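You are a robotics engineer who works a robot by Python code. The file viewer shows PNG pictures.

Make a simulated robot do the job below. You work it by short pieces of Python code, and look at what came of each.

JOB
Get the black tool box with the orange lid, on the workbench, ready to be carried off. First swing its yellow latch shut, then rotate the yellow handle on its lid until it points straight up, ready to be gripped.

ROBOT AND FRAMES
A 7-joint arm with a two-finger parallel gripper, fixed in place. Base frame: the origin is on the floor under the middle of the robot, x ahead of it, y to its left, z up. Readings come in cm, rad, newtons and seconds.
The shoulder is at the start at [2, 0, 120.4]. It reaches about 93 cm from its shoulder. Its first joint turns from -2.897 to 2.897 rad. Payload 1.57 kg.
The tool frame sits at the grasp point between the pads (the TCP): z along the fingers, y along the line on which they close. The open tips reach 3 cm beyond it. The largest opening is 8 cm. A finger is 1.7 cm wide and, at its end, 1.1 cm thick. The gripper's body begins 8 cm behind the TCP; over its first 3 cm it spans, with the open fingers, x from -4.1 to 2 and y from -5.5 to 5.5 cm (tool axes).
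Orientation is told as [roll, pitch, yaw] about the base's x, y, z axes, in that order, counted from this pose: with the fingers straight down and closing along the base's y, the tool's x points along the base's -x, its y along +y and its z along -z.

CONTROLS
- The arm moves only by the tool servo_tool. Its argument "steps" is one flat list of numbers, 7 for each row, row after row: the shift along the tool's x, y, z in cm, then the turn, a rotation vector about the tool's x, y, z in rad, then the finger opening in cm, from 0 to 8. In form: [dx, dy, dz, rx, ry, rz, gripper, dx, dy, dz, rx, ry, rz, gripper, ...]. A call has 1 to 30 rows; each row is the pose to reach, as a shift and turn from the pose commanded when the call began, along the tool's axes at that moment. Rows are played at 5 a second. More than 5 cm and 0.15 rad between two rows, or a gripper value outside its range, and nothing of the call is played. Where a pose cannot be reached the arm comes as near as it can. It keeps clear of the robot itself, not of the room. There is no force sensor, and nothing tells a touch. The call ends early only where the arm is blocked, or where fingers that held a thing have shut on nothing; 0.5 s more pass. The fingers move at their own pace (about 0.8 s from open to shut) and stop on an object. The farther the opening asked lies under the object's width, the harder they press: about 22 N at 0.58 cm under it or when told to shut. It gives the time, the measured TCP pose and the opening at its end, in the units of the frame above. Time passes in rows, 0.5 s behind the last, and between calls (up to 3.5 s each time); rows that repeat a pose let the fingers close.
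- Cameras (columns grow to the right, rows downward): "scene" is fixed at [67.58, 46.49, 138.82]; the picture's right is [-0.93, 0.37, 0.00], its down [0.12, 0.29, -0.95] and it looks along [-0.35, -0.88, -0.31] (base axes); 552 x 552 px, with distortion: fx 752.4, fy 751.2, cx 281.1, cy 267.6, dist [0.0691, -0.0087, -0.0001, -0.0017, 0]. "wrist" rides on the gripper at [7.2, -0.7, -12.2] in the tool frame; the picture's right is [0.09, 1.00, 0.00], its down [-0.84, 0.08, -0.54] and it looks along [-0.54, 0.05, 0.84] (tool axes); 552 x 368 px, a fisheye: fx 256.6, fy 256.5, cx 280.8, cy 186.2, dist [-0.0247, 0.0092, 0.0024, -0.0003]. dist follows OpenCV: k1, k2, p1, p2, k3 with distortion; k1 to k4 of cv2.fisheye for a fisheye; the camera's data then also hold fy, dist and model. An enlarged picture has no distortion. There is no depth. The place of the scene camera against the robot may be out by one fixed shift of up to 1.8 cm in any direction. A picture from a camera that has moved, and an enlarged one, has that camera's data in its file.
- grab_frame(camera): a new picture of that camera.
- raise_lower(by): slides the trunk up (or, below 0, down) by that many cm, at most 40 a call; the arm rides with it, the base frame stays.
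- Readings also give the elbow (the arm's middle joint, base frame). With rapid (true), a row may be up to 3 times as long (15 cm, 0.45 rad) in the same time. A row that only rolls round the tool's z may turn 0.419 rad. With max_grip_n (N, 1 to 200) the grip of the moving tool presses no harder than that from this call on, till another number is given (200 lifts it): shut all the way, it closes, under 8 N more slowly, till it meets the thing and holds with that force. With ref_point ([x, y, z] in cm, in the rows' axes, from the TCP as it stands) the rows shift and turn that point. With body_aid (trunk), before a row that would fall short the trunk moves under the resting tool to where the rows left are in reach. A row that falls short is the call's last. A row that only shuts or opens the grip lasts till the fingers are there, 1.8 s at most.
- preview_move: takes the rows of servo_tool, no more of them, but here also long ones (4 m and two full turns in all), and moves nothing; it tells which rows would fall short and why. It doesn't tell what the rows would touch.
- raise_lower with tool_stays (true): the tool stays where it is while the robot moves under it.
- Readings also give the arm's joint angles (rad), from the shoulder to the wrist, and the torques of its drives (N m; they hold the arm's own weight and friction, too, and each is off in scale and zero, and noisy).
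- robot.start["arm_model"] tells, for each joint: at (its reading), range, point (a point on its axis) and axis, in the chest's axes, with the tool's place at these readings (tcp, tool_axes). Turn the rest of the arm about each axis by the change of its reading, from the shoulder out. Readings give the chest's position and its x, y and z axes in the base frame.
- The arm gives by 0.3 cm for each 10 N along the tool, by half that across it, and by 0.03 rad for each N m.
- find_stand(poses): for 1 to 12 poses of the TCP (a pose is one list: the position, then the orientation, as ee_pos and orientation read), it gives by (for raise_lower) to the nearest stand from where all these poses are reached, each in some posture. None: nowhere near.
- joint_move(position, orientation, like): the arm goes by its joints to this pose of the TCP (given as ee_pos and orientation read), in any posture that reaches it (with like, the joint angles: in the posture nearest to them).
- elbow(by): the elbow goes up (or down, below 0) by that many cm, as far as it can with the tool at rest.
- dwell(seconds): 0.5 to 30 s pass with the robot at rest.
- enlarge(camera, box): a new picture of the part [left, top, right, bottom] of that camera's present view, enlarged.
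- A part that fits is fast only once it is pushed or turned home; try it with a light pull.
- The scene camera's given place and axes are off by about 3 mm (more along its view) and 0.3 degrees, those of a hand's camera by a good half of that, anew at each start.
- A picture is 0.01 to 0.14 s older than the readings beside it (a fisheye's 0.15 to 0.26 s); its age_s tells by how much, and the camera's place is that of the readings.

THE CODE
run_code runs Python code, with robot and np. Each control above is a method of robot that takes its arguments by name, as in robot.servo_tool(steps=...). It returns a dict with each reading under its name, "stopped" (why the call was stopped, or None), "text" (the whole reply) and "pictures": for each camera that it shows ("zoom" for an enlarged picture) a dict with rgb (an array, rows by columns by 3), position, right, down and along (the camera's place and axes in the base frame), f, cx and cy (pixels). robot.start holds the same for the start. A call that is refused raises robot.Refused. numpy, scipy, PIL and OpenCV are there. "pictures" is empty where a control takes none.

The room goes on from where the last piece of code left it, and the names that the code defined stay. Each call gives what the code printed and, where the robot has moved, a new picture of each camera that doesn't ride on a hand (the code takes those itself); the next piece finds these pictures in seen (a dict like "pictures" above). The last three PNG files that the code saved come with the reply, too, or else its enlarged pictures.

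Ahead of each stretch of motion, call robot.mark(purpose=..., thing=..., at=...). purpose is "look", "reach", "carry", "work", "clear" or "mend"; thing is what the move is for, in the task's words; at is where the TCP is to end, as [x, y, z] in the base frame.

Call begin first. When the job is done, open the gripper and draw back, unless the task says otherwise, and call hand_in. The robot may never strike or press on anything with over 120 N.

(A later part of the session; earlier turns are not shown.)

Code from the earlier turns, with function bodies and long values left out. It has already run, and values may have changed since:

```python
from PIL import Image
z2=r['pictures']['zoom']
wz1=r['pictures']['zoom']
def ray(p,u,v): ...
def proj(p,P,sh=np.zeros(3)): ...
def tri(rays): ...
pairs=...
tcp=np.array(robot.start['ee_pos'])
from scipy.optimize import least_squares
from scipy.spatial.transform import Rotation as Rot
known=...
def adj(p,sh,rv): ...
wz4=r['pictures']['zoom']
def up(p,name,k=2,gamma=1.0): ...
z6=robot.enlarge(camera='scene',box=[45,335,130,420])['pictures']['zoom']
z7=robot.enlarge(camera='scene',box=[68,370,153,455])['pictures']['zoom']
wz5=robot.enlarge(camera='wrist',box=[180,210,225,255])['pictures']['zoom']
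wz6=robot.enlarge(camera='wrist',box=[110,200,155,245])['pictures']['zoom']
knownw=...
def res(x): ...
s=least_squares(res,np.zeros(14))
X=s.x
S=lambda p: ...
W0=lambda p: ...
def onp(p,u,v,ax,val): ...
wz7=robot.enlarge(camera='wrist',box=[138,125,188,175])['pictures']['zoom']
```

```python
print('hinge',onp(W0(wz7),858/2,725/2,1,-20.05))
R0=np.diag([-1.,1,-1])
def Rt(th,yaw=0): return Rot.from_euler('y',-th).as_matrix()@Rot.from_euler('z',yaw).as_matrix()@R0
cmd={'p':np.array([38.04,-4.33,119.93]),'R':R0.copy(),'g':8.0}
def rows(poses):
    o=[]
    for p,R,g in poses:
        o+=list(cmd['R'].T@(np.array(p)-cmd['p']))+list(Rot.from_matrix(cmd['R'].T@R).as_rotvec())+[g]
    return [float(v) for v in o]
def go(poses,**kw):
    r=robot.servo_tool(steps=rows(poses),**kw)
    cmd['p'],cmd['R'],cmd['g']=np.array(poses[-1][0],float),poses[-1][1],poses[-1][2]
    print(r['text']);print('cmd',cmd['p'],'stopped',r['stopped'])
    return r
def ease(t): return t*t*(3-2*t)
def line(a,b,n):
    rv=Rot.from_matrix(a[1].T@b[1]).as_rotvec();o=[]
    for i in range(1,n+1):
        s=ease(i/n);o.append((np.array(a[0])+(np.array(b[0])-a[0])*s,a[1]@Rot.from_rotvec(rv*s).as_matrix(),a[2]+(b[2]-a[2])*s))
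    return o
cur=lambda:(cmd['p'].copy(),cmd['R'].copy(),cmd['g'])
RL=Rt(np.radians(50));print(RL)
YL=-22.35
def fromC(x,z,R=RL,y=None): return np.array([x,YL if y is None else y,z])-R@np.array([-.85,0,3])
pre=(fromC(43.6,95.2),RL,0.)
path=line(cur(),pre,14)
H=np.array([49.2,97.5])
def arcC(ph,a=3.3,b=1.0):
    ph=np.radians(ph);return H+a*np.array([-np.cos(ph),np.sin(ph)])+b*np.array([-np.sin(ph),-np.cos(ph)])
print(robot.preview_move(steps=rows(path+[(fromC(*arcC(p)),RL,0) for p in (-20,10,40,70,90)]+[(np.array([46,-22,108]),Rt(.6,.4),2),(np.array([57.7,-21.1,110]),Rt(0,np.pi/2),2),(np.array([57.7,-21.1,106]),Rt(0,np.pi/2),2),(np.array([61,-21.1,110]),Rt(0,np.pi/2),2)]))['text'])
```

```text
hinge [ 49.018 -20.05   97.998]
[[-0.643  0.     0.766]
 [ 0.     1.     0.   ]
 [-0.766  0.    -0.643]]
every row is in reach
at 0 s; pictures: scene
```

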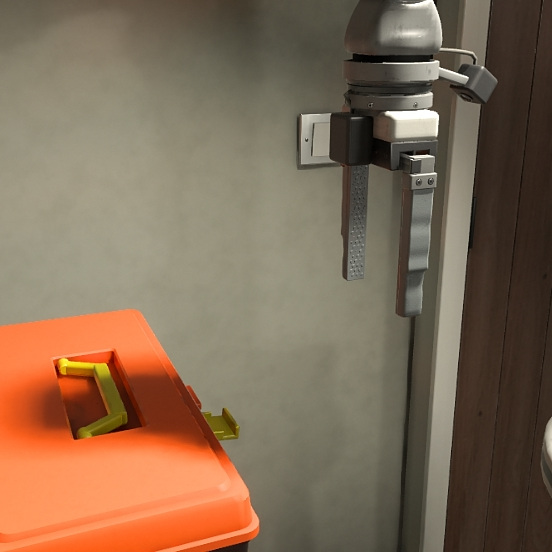

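```python
robot.mark(purpose='reach',thing='yellow latch',at=[float(v) for v in pre[0]])
r1=go(path)
w1=robot.grab_frame(camera='wrist')['pictures']['wrist'];up(w1,'w1.png')
u,v=proj(w1,[47.5,YL,98])[0]
w1z=robot.enlarge(camera='wrist',box=[int(u-50),int(v-50),int(u+50),int(v+50)])['pictures']['zoom'];up(w1z,'w1z.png',gamma=.7)
s1z=robot.enlarge(camera='scene',box=[180,360,300,480])['pictures']['zoom'];up(s1z,'s1z.png',gamma=.8)
```

```text
t: 3.7
ee_pos: [40.86, -22.19, 96.49]
orientation: [0.002, -0.873, -0.004]
width: 0.0
joint angles: [0.56, 0.759, -0.255, 2.381, 2.299, 0.984, -2.972]
joint torques: [0.17, -13.41, -1.3, -1.93, 0.12, 0.79, -0.08]
elbow: [24.66, -15.08, 144.6]
joints allow a turn about the tool's z of: [6.283, -1.222]
trunk travel left (down, up): [-38.4, 9.6]
chest position: [-0.06, -0.06, 120.52]
chest axes: [[1.0, 0.0, 0.0], [0.0, 1.0, 0.0], [0.0, 0.0, 1.0]]
cmd [ 40.755 -22.35   96.477] stopped None
at 4 s; pictures: scene, w1.png, w1z.png, s1z.png
```

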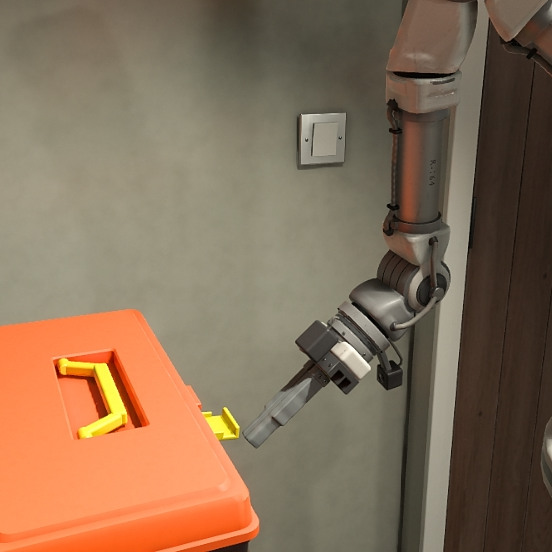

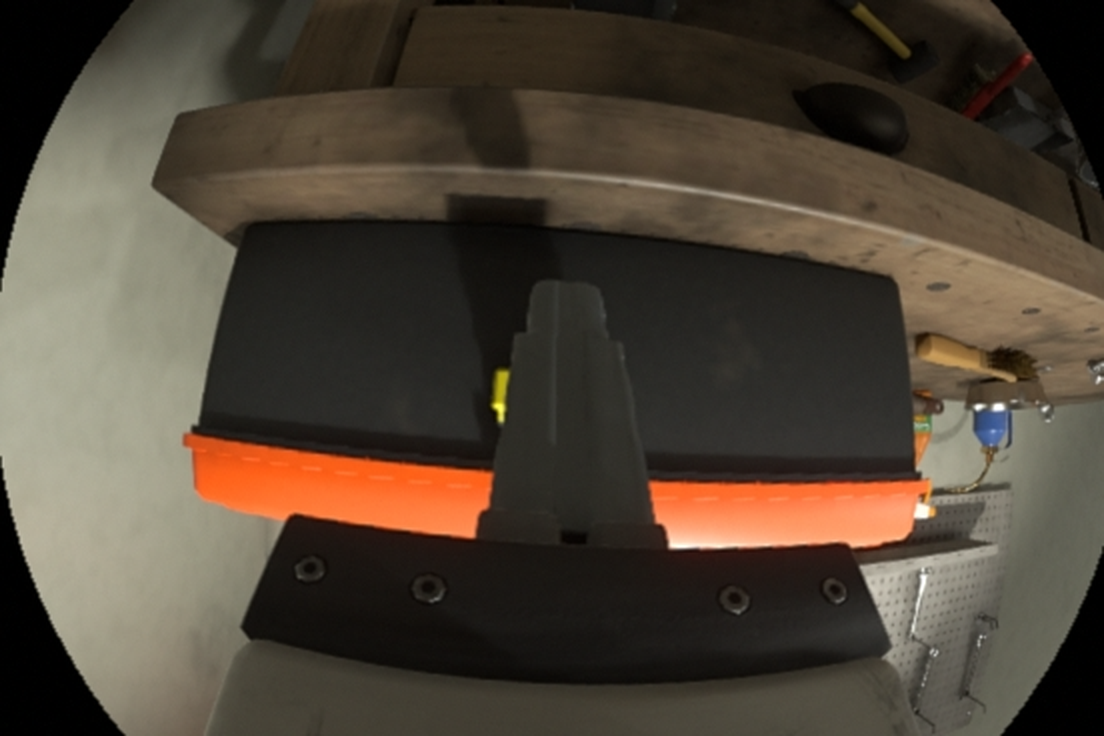

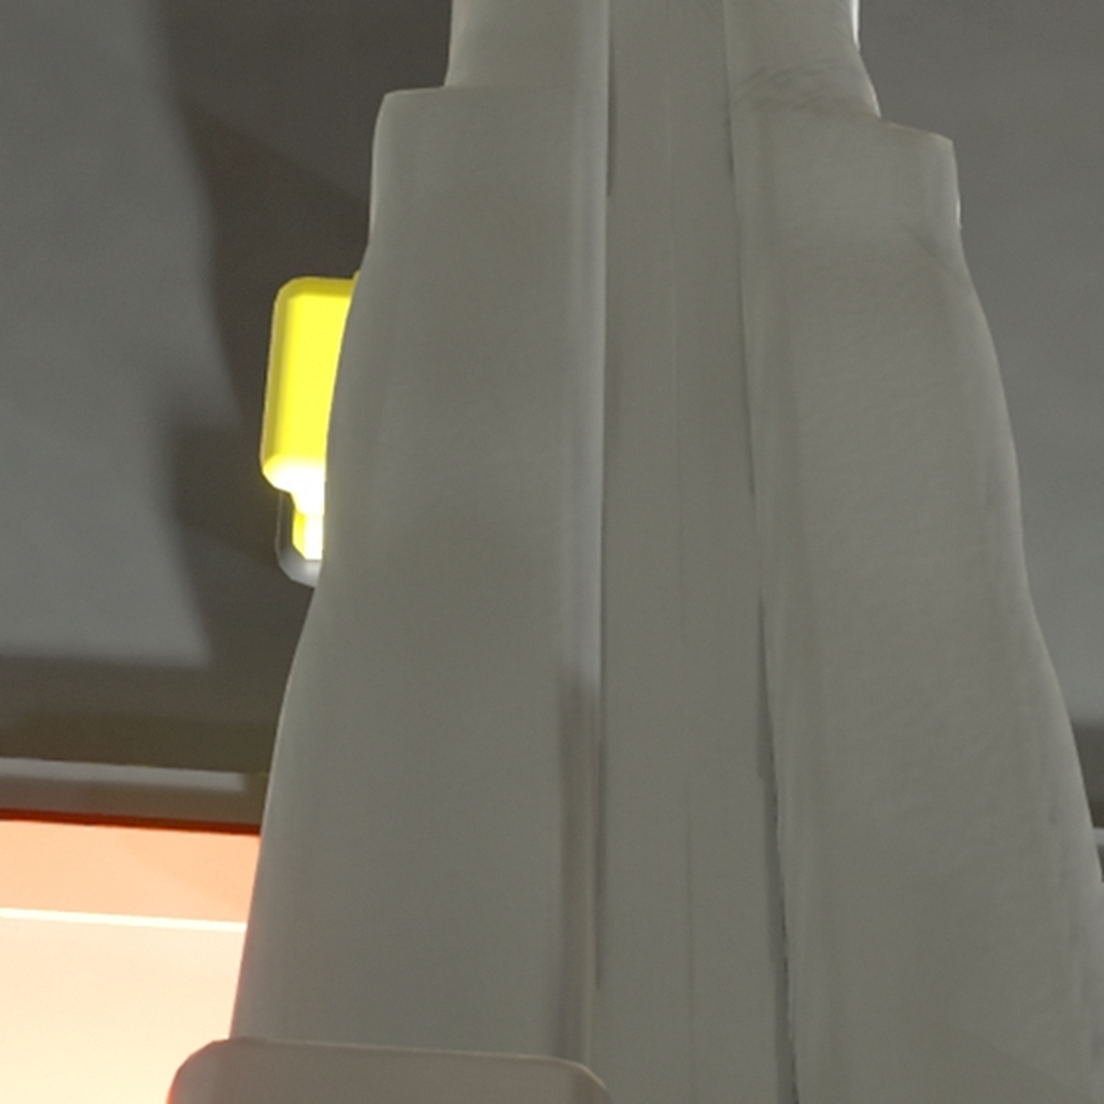

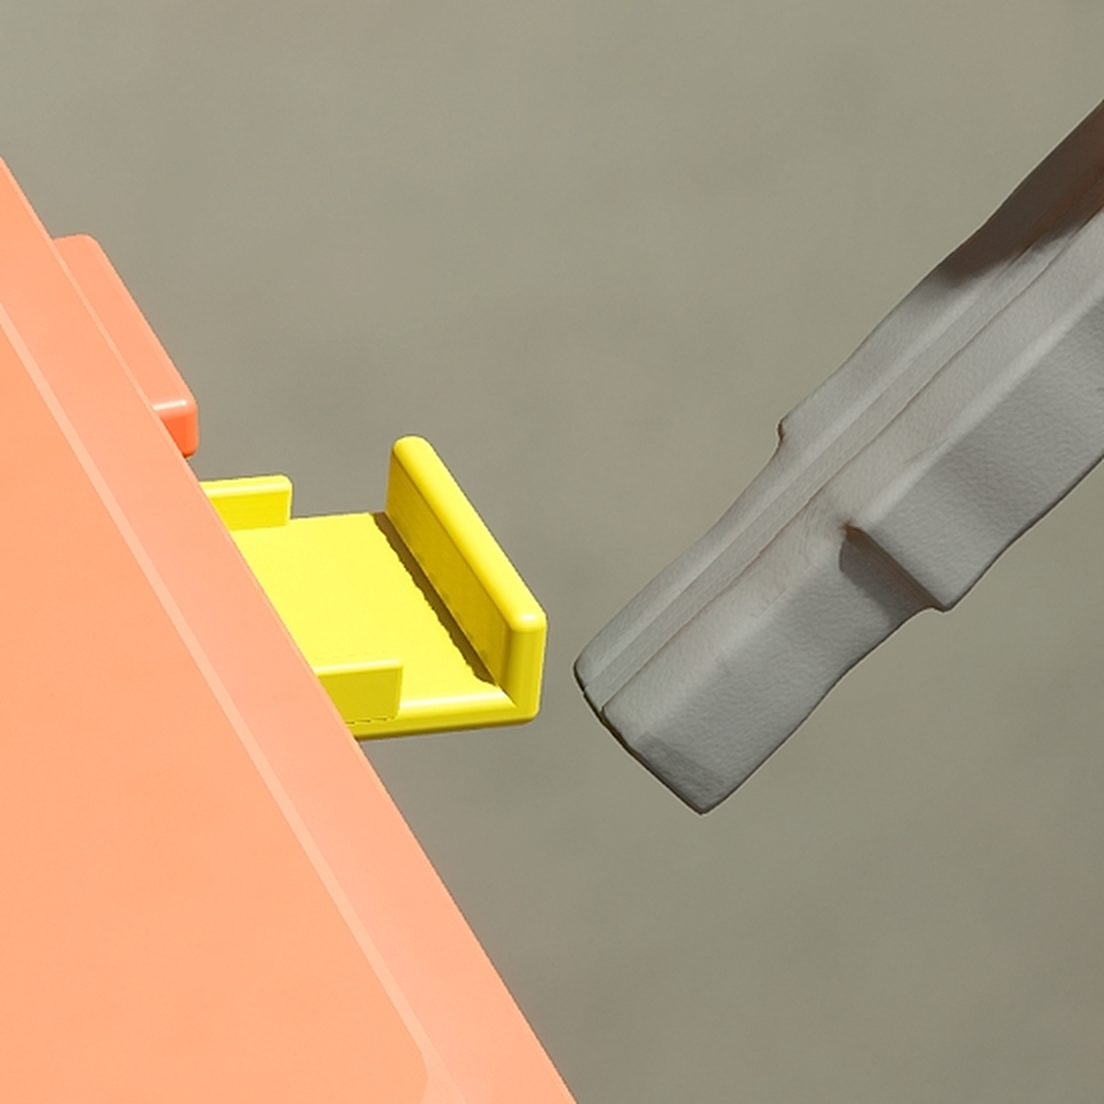

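```python
def Rof(r): return Rot.from_euler('xyz',r['orientation']).as_matrix()@R0
def W(p,r):
    M=Rof(r)@R0.T
    return adj(p,M@X[6:9],M@X[9:12])
C=np.array(r1['ee_pos'])+Rof(r1)@[-.85,0,3];print(C,2*proj(S(s1z),C),'obs 592,695', onp(S(s1z),592/2,695/2,1,C[1]))
print('lip',tri([ray(S(s1z),405/2,438/2),ray(W0(wz7),262/2,262/2),ray(W(w1z,r1),265/2,478/2)]))
print('rib',tri([ray(S(s1z),285/2,477/2),ray(W0(wz7),311/2,418/2),ray(W(w1z,r1),293/2,512/2)]))
print('hinge top',tri([ray(W0(wz7),336/2,695/2),ray(W(w1z,r1),297/2,558/2)]))
print('bottom',tri([ray(W0(wz7),335/2,202/2),ray(W(w1z,r1),278/2,280/2)]))
```

```text
[ 43.705 -22.195  95.214] [[587.051 693.608]] obs 592,695 [ 43.643 -22.195  95.184]
lip (array([ 45.126, -24.611,  97.808]), [array([-0.02, -0.06,  0.12]), array([0.02, 0.01, 0.  ]), array([-0.  ,  0.05, -0.13])])
rib (array([ 46.611, -24.479,  97.823]), [array([-0.08, -0.12,  0.25]), array([0.09, 0.03, 0.02]), array([-0.  ,  0.09, -0.27])])
hinge top (array([ 48.978, -24.621,  98.346]), [array([-0.  , -0.05,  0.03]), array([ 0.  ,  0.05, -0.03])])
bottom (array([ 44.996, -24.625,  96.585]), [array([-0.  , -0.06,  0.03]), array([ 0.  ,  0.06, -0.03])])
at 4 s; pictures: none, as the robot has not moved
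```

```python
H=np.array([49.05,97.8]);zt=np.array([np.sin(np.radians(50)),-np.cos(np.radians(50))])
Cs=[(44.0,95.1),(44.8,95.0),(45.6,95.0),(46.05,95.2)]
for ph in (-4,5,15,25,35): Cs.append(arcC(ph,4.2,1.0)+np.interp(ph,[-5,40],[1.3,.95])*zt)
for ph in (46,57,67,76,83,88,91,92.5): Cs.append(arcC(ph,3.25,1.0))
print(np.array(Cs))
path=[(fromC(*c),RL,0.) for c in Cs]
print(robot.preview_move(steps=rows(path))['text'])
robot.mark(purpose='work',thing='yellow latch',at=[float(v) for v in path[-1][0]])
r2=go(path)
w2=robot.grab_frame(camera='wrist')['pictures']['wrist'];up(w2,'w2.png')
s2z=robot.enlarge(camera='scene',box=[165,345,265,445])['pictures']['zoom'];up(s2z,'s2z.png',gamma=.8)
```

```text
[[ 44.     95.1  ]
 [ 44.8    95.   ]
 [ 45.6    95.   ]
 [ 46.05   95.2  ]
 [ 45.92   95.679]
 [ 45.715  96.384]
 [ 45.611  97.185]
 [ 45.638  97.983]
 [ 45.794  98.754]
 [ 46.073  99.443]
 [ 46.441  99.981]
 [ 46.86  100.401]
 [ 47.293 100.712]
 [ 47.661 100.904]
 [ 47.937 101.013]
 [ 48.107 101.067]
 [ 48.193 101.091]]
every row is in reach
t: 7.2
ee_pos: [45.12, -22.16, 102.43]
orientation: [0.001, -0.868, -0.004]
width: 0.0
joint angles: [0.368, 0.609, -0.377, 2.316, 2.204, 0.85, -2.709]
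joint torques: [0.58, -14.28, -1.4, -4.1, 0.36, 0.93, 0.04]
elbow: [23.52, -9.68, 148.11]
joints allow a turn about the tool's z of: [6.283, -1.571]
trunk travel left (down, up): [-38.4, 9.6]
chest position: [-0.07, -0.06, 120.5]
chest axes: [[1.0, 0.0, 0.0001], [0.0, 1.0, 0.0], [-0.0001, 0.0, 1.0]]
cmd [ 45.348 -22.35  102.368] stopped None
at 7 s; pictures: scene, w2.png, s2z.png
```

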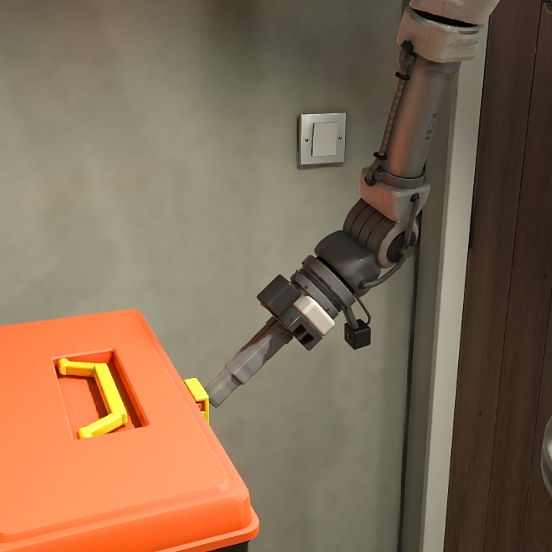

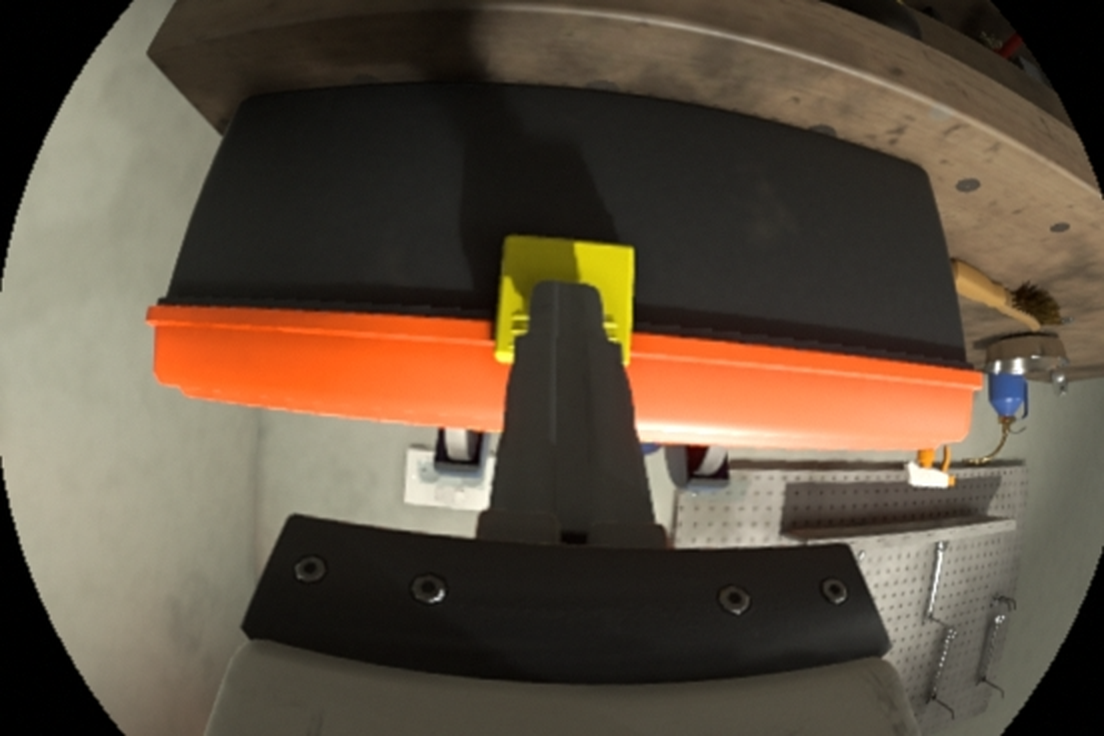

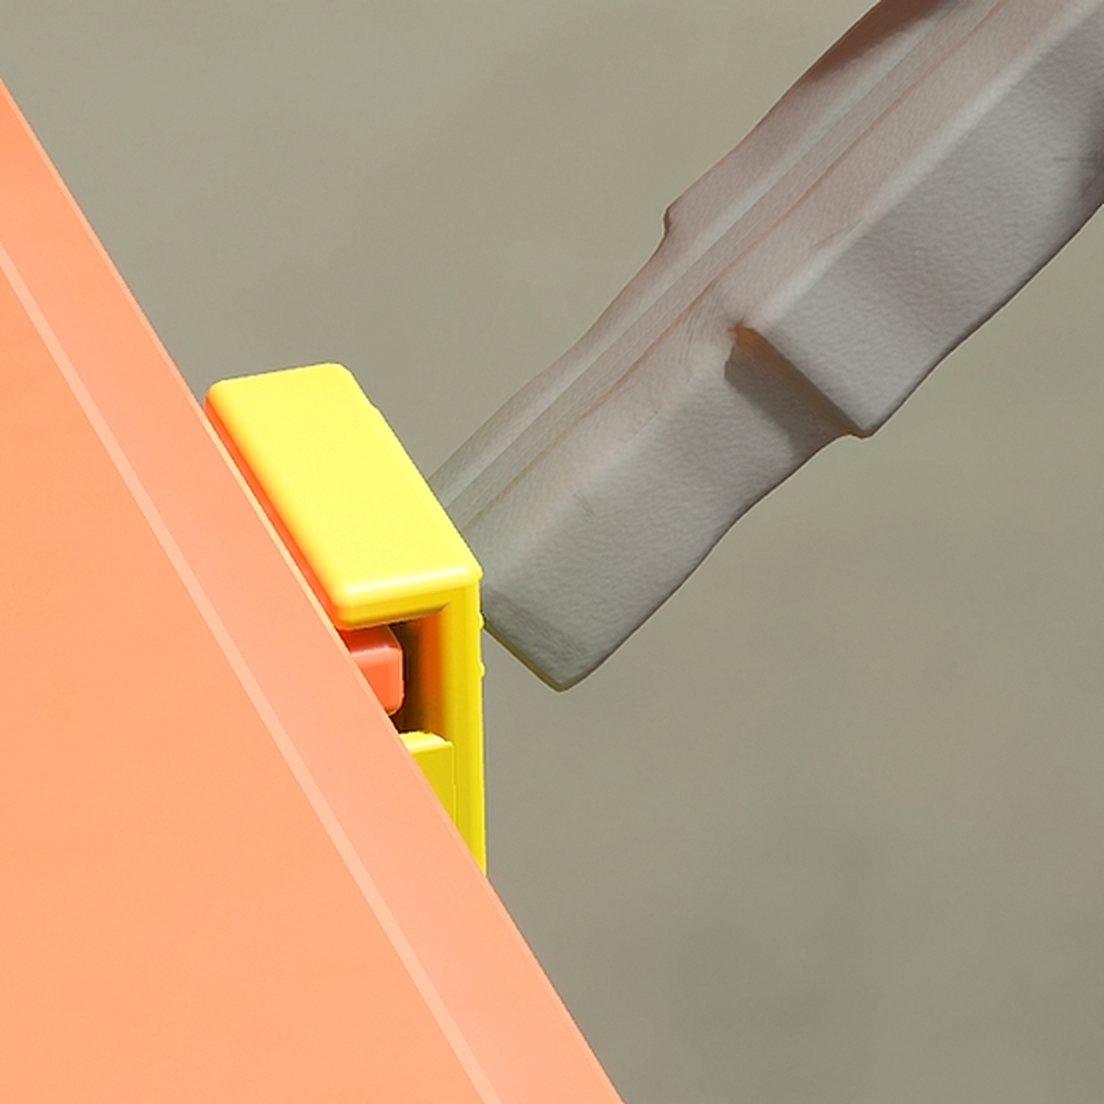

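```python
s2y=robot.enlarge(camera='scene',box=[175,370,235,430])['pictures']['zoom'];up(s2y,'s2y.png',gamma=1.5)
a=onp(S(s2z),481/2,590/2,1,-20.05);b=onp(S(s2z),486/2,872/2,1,-20.05);print(a,b,np.degrees(np.arctan2(a[0]-b[0],a[2]-b[2])))
z6b=robot.enlarge(camera='scene',box=[45,335,130,420])['pictures']['zoom'];up(z6b,'z6b.png',gamma=.8)
w2z=robot.enlarge(camera='wrist',box=[235,105,330,200])['pictures']['zoom'];up(w2z,'w2z.png',gamma=.9)
```

```text
[ 48.144 -20.05  101.61 ] [ 48.175 -20.05   98.693] -0.6147601154231125
at 7 s; pictures: s2y.png, z6b.png, w2z.png
```

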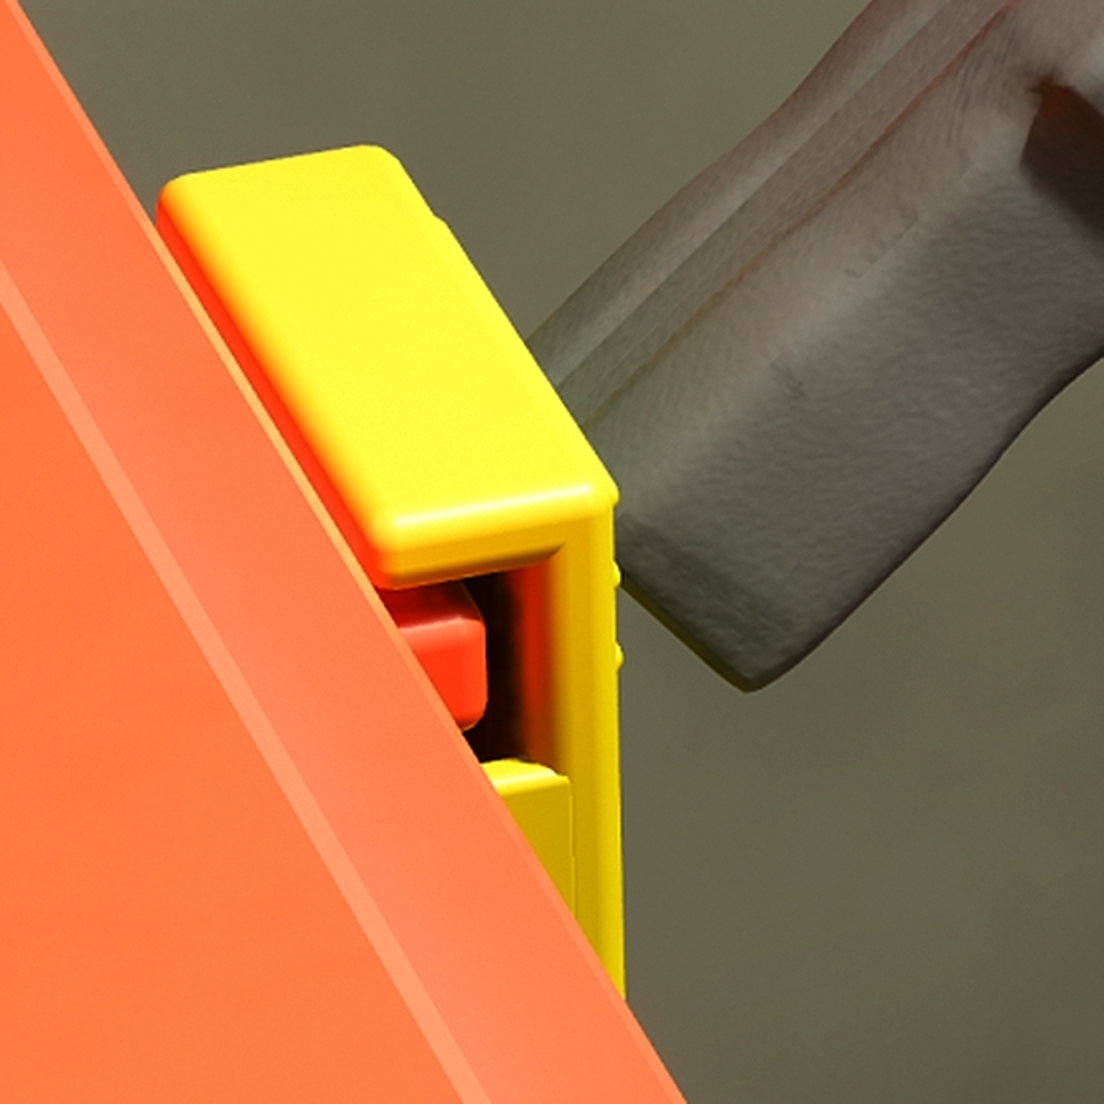

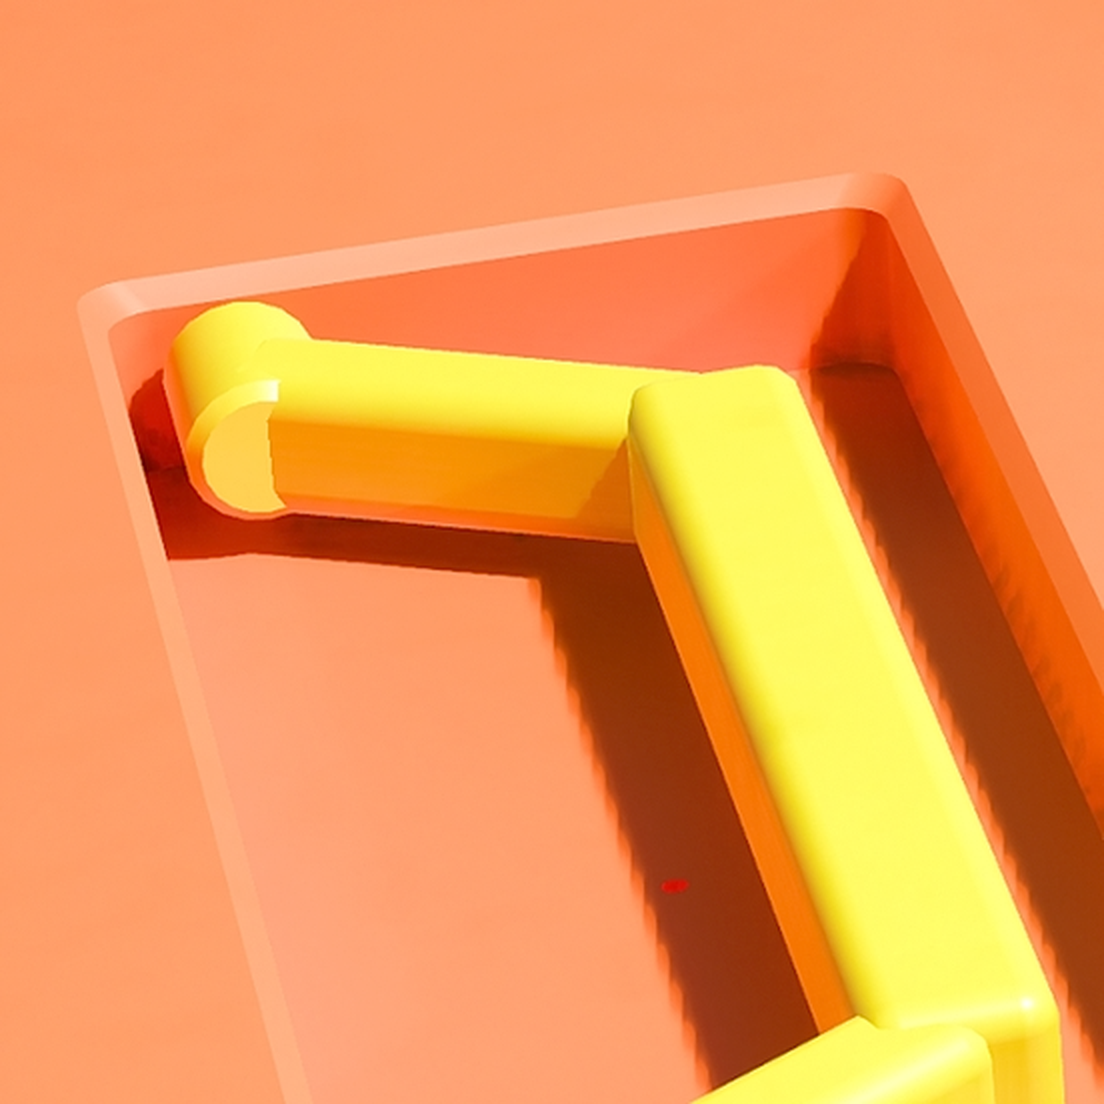

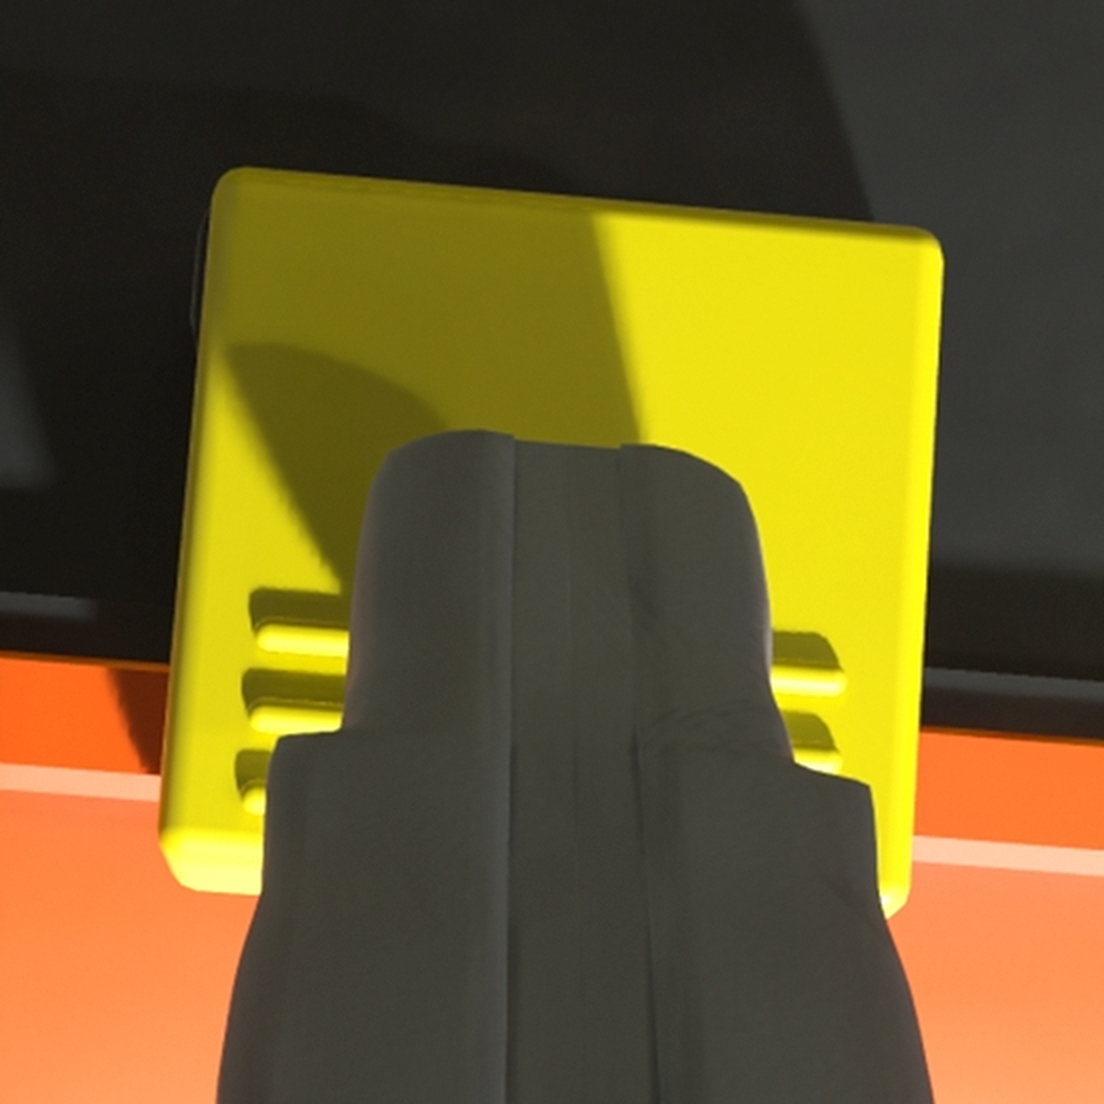

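```python
path=[(fromC(48.32,101.09),RL,0.),(fromC(48.42,101.09),RL,0.)]
robot.mark(purpose='work',thing='yellow latch',at=[float(v) for v in path[-1][0]])
r3=go(path)
s3y=robot.enlarge(camera='scene',box=[175,370,235,430])['pictures']['zoom'];up(s3y,'s3y.png',gamma=1.5)
from scipy.interpolate import BSpline
def bez(P,s):
    P=[np.array(p,float) for p in P]
    while len(P)>1:P=[a*(1-s)+b*s for a,b in zip(P[:-1],P[1:])]
    return P[0]
def transit(yaw,n=20):
    p0,Ra,g=cur();Rb=Rt(0,yaw);t0=p0+Ra@[0,0,3]
    P=[t0,t0+[-5,0,3],[46,-22,112],[57.8,-21.1,112.5],[57.8,-21.1,105.6]]
    rv=Rot.from_matrix(Ra.T@Rb).as_rotvec();o=[]
    for i in range(1,n+1):
        s=.5*ease(i/n)+.5*i/n;q=ease(np.clip((i/n-.05)/.92,0,1))
        R=Ra@Rot.from_rotvec(rv*q).as_matrix()
        o.append((bez(P,s)-R@[0,0,3],R,0. if i<6 else 2.0))
    return o
for yaw in(np.pi/2,-np.pi/2):
    print(yaw,robot.preview_move(steps=rows(transit(yaw)))['text'])
print(np.array([p+R@[0,0,3] for p,R,g in transit(np.pi/2)]))
```

```text
t: 7.9
ee_pos: [45.3, -22.39, 102.32]
orientation: [0.001, -0.868, -0.006]
width: 0.0
joint angles: [0.368, 0.609, -0.377, 2.311, 2.204, 0.845, -2.704]
joint torques: [-0.61, -13.87, -0.47, -5.0, 0.37, 1.06, 0.04]
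elbow: [23.52, -9.68, 148.11]
joints allow a turn about the tool's z of: [6.283, -1.571]
trunk travel left (down, up): [-38.4, 9.6]
chest position: [-0.09, -0.06, 120.5]
chest axes: [[1.0, 0.0, 0.0003], [0.0, 1.0, 0.0], [-0.0003, 0.0, 1.0]]
cmd [ 45.575 -22.35  102.367] stopped None
1.5707963267948966 every row is in reach
-1.5707963267948966 every row is in reach
[[ 47.341 -22.348 100.808]
 [ 46.794 -22.341 101.329]
 [ 46.308 -22.326 102.012]
 [ 45.957 -22.3   102.85 ]
 [ 45.805 -22.259 103.821]
 [ 45.904 -22.204 104.883]
 [ 46.281 -22.132 105.983]
 [ 46.943 -22.044 107.057]
 [ 47.872 -21.941 108.038]
 [ 49.023 -21.828 108.862]
 [ 50.333 -21.709 109.477]
 [ 51.724 -21.588 109.845]
 [ 53.108 -21.472 109.947]
 [ 54.401 -21.367 109.783]
 [ 55.529 -21.277 109.376]
 [ 56.441 -21.205 108.768]
 [ 57.107 -21.153 108.014]
 [ 57.531 -21.121 107.184]
 [ 57.744 -21.104 106.354]
 [ 57.8   -21.1   105.6  ]]
at 8 s; pictures: scene, s3y.png
```

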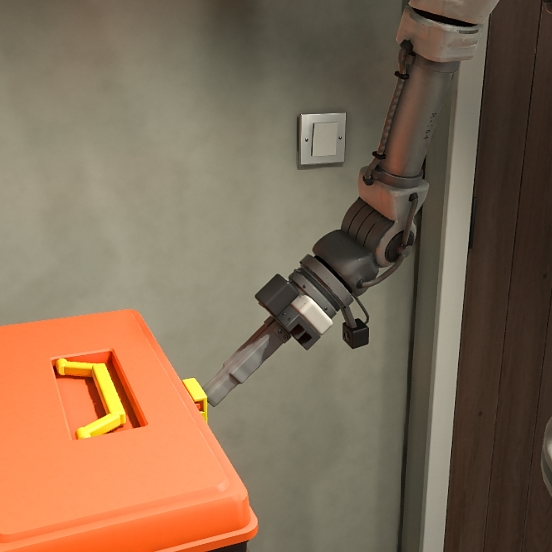

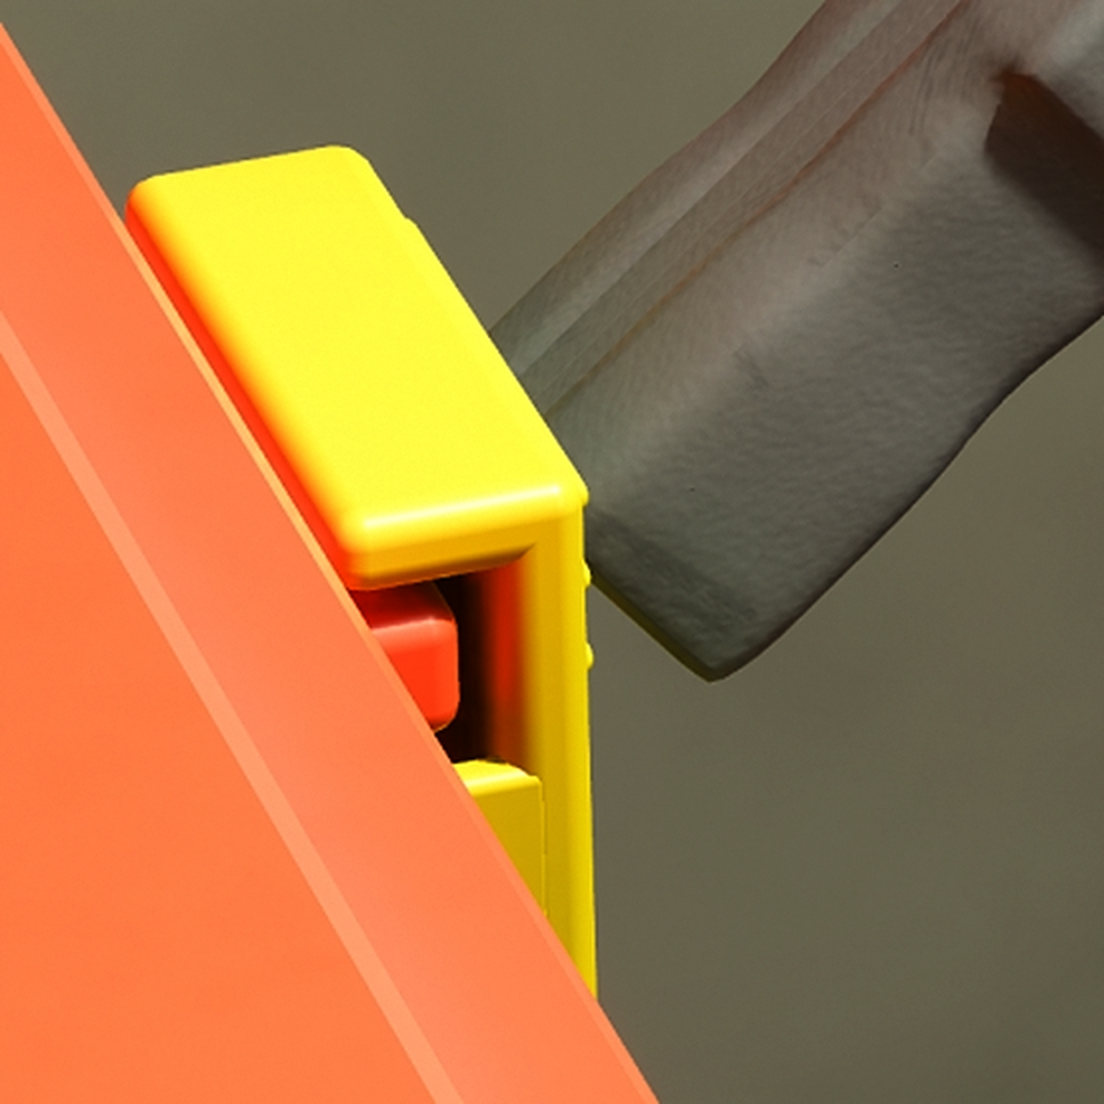

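```python
def transit(yaw,n=20,xe=58.0):
    p0,Ra,g=cur();Rb=Rt(0,yaw);t0=p0+Ra@[0,0,3]
    P=[t0,t0+[-4.5,0,2.5],[46,-22,111],[xe,-21.1,111],[xe,-21.1,105.2]]
    rv=Rot.from_matrix(Ra.T@Rb).as_rotvec();o=[]
    for i in range(1,n+1):
        s=.5*ease(i/n)+.5*i/n;q=ease(np.clip((i/n-.03)/.97,0,1))
        R=Ra@Rot.from_rotvec(rv*q).as_matrix()
        o.append((bez(P,s)-R@[0,0,3],R,0. if i<7 else 1.8))
    return o
path=transit(np.pi/2)
print(robot.preview_move(steps=rows(path))['text'])
robot.mark(purpose='reach',thing='yellow handle',at=[float(v) for v in path[-1][0]])
r4=go(path)
w4=robot.grab_frame(camera='wrist')['pictures']['wrist'];up(w4,'w4.png')
w4z=robot.enlarge(camera='wrist',box=[230,85,340,195])['pictures']['zoom'];up(w4z,'w4z.png',gamma=.9)
s4z=robot.enlarge(camera='scene',box=[65,345,155,435])['pictures']['zoom'];up(s4z,'s4z.png',gamma=.8)
```

```text
every row is in reach
t: 12.3
ee_pos: [57.91, -20.98, 108.26]
orientation: [0.001, -0.001, 1.574]
width: 1.79
joint angles: [0.075, 0.846, -0.506, 1.255, 0.412, 1.141, -2.18]
joint torques: [0.19, -19.86, -3.51, -5.69, -0.12, -0.08, -0.01]
elbow: [30.53, -4.04, 142.26]
joints allow a turn about the tool's z of: [5.585, -1.571]
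trunk travel left (down, up): [-38.4, 9.6]
chest position: [-0.07, -0.05, 120.5]
chest axes: [[1.0, 0.0, 0.0001], [0.0, 1.0, -0.0001], [-0.0001, 0.0001, 1.0]]
cmd [ 58.  -21.1 108.2] stopped None
at 12 s; pictures: scene, w4.png, w4z.png, s4z.png
```

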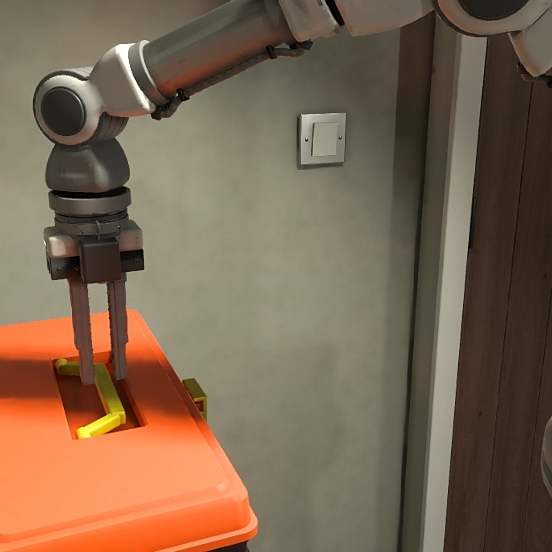

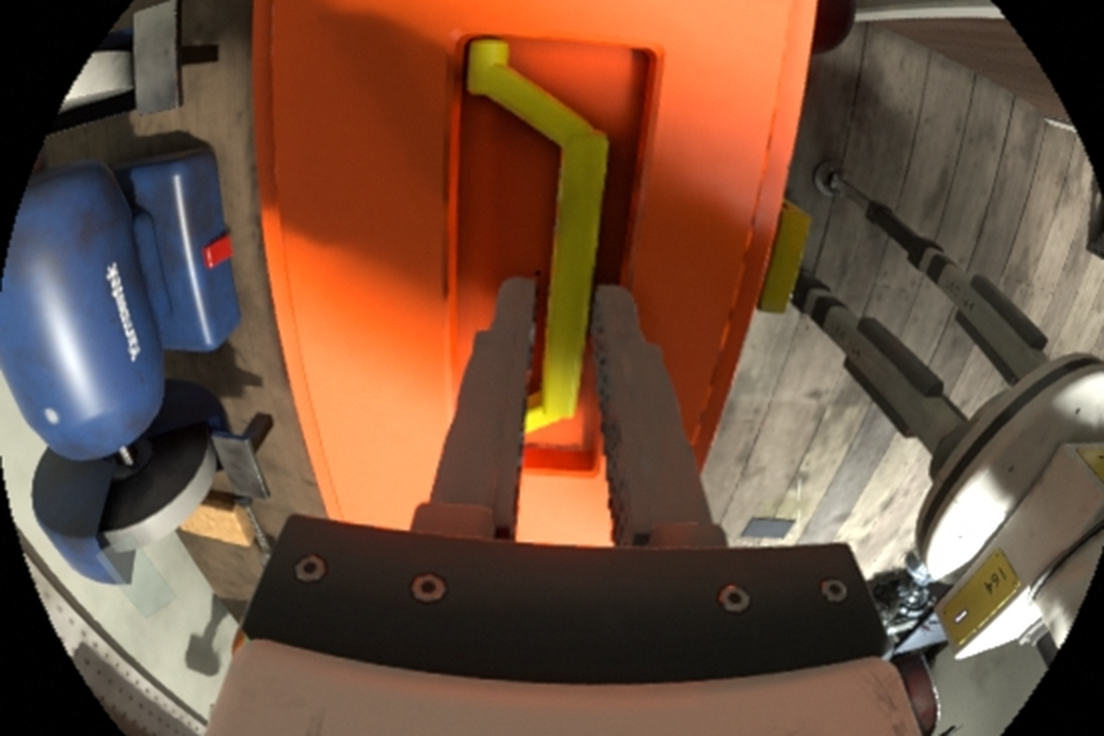

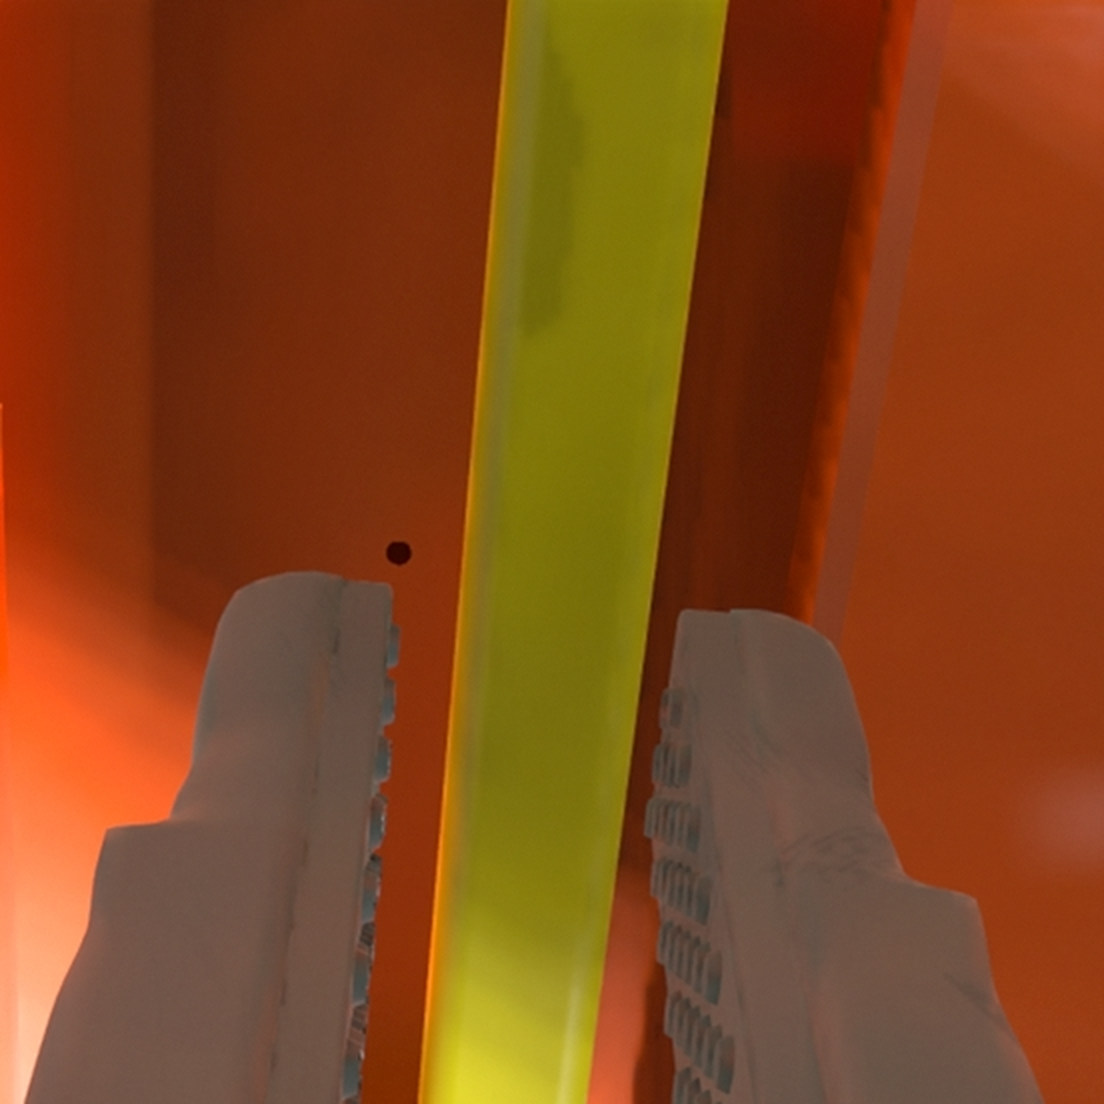

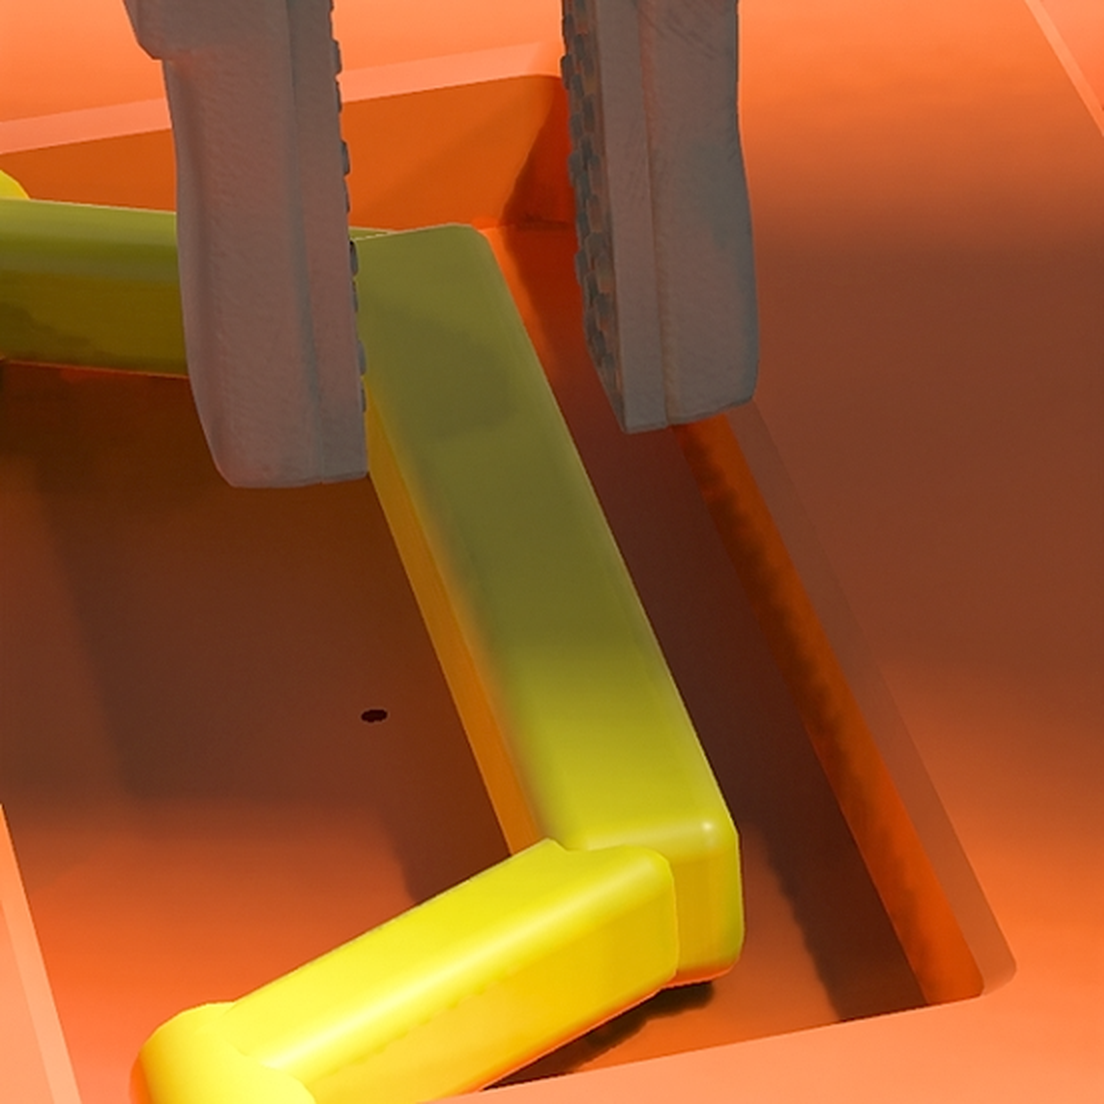

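```python
Wz=W(w4z,r4);Sz=S(s4z)
print('dot',tri([ray(Wz,399/2,552/2),ray(Sz,373/2,715/2)]))
zt_=r4['ee_pos'][2]-3
for n,(u,v,z) in {'front pad':(680,611,zt_),'front outer':(838,655,zt_+.3),'front outer2':(872,790,zt_+1.5),'back pad':(393,585,zt_),'bar front':(652,610,104.1),'bar front2':(728,0,104.1),'bar back':(457,610,103.6),'wall top':(817,600,104.2),'wall top2':(916,0,104.2),'chamfer':(848,600,104.4),'wall bottom':(787,600,102.7)}.items(): print(n,onp(Wz,u/2,v/2,2,z))
print('scene front pad',onp(Sz,624/2,433/2,1,r4['ee_pos'][1]+.85),'back',onp(Sz,368/2,477/2,1,r4['ee_pos'][1]+.85))
w4y=robot.enlarge(camera='wrist',box=[215,0,340,125])['pictures']['zoom'];up(w4y,'w4y.png',gamma=.8)
s4y=robot.enlarge(camera='scene',box=[45,335,130,420])['pictures']['zoom'];up(s4y,'s4y.png',gamma=.8)
```

```text
dot (array([ 59.084, -20.894, 102.845]), [array([ 0.06, -0.01, -0.  ]), array([-0.06,  0.01,  0.  ])])
front pad [ 57.062 -21.625 105.26 ]
front outer [ 55.988 -21.536 105.56 ]
front outer2 [ 55.84  -21.146 106.76 ]
back pad [ 59.03  -21.626 105.26 ]
bar front [ 57.13  -21.124 104.1  ]
bar front2 [ 57.185 -25.331 104.1  ]
bar back [ 58.55  -20.772 103.6  ]
wall top [ 55.952 -21.359 104.2  ]
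wall top2 [ 56.004 -25.462 104.2  ]
chamfer [ 55.765 -21.463 104.4  ]
wall bottom [ 55.921 -20.721 102.7  ]
scene front pad [ 57.155 -20.13  105.298] back [ 59.121 -20.13  105.283]
at 12 s; pictures: w4y.png, s4y.png
```

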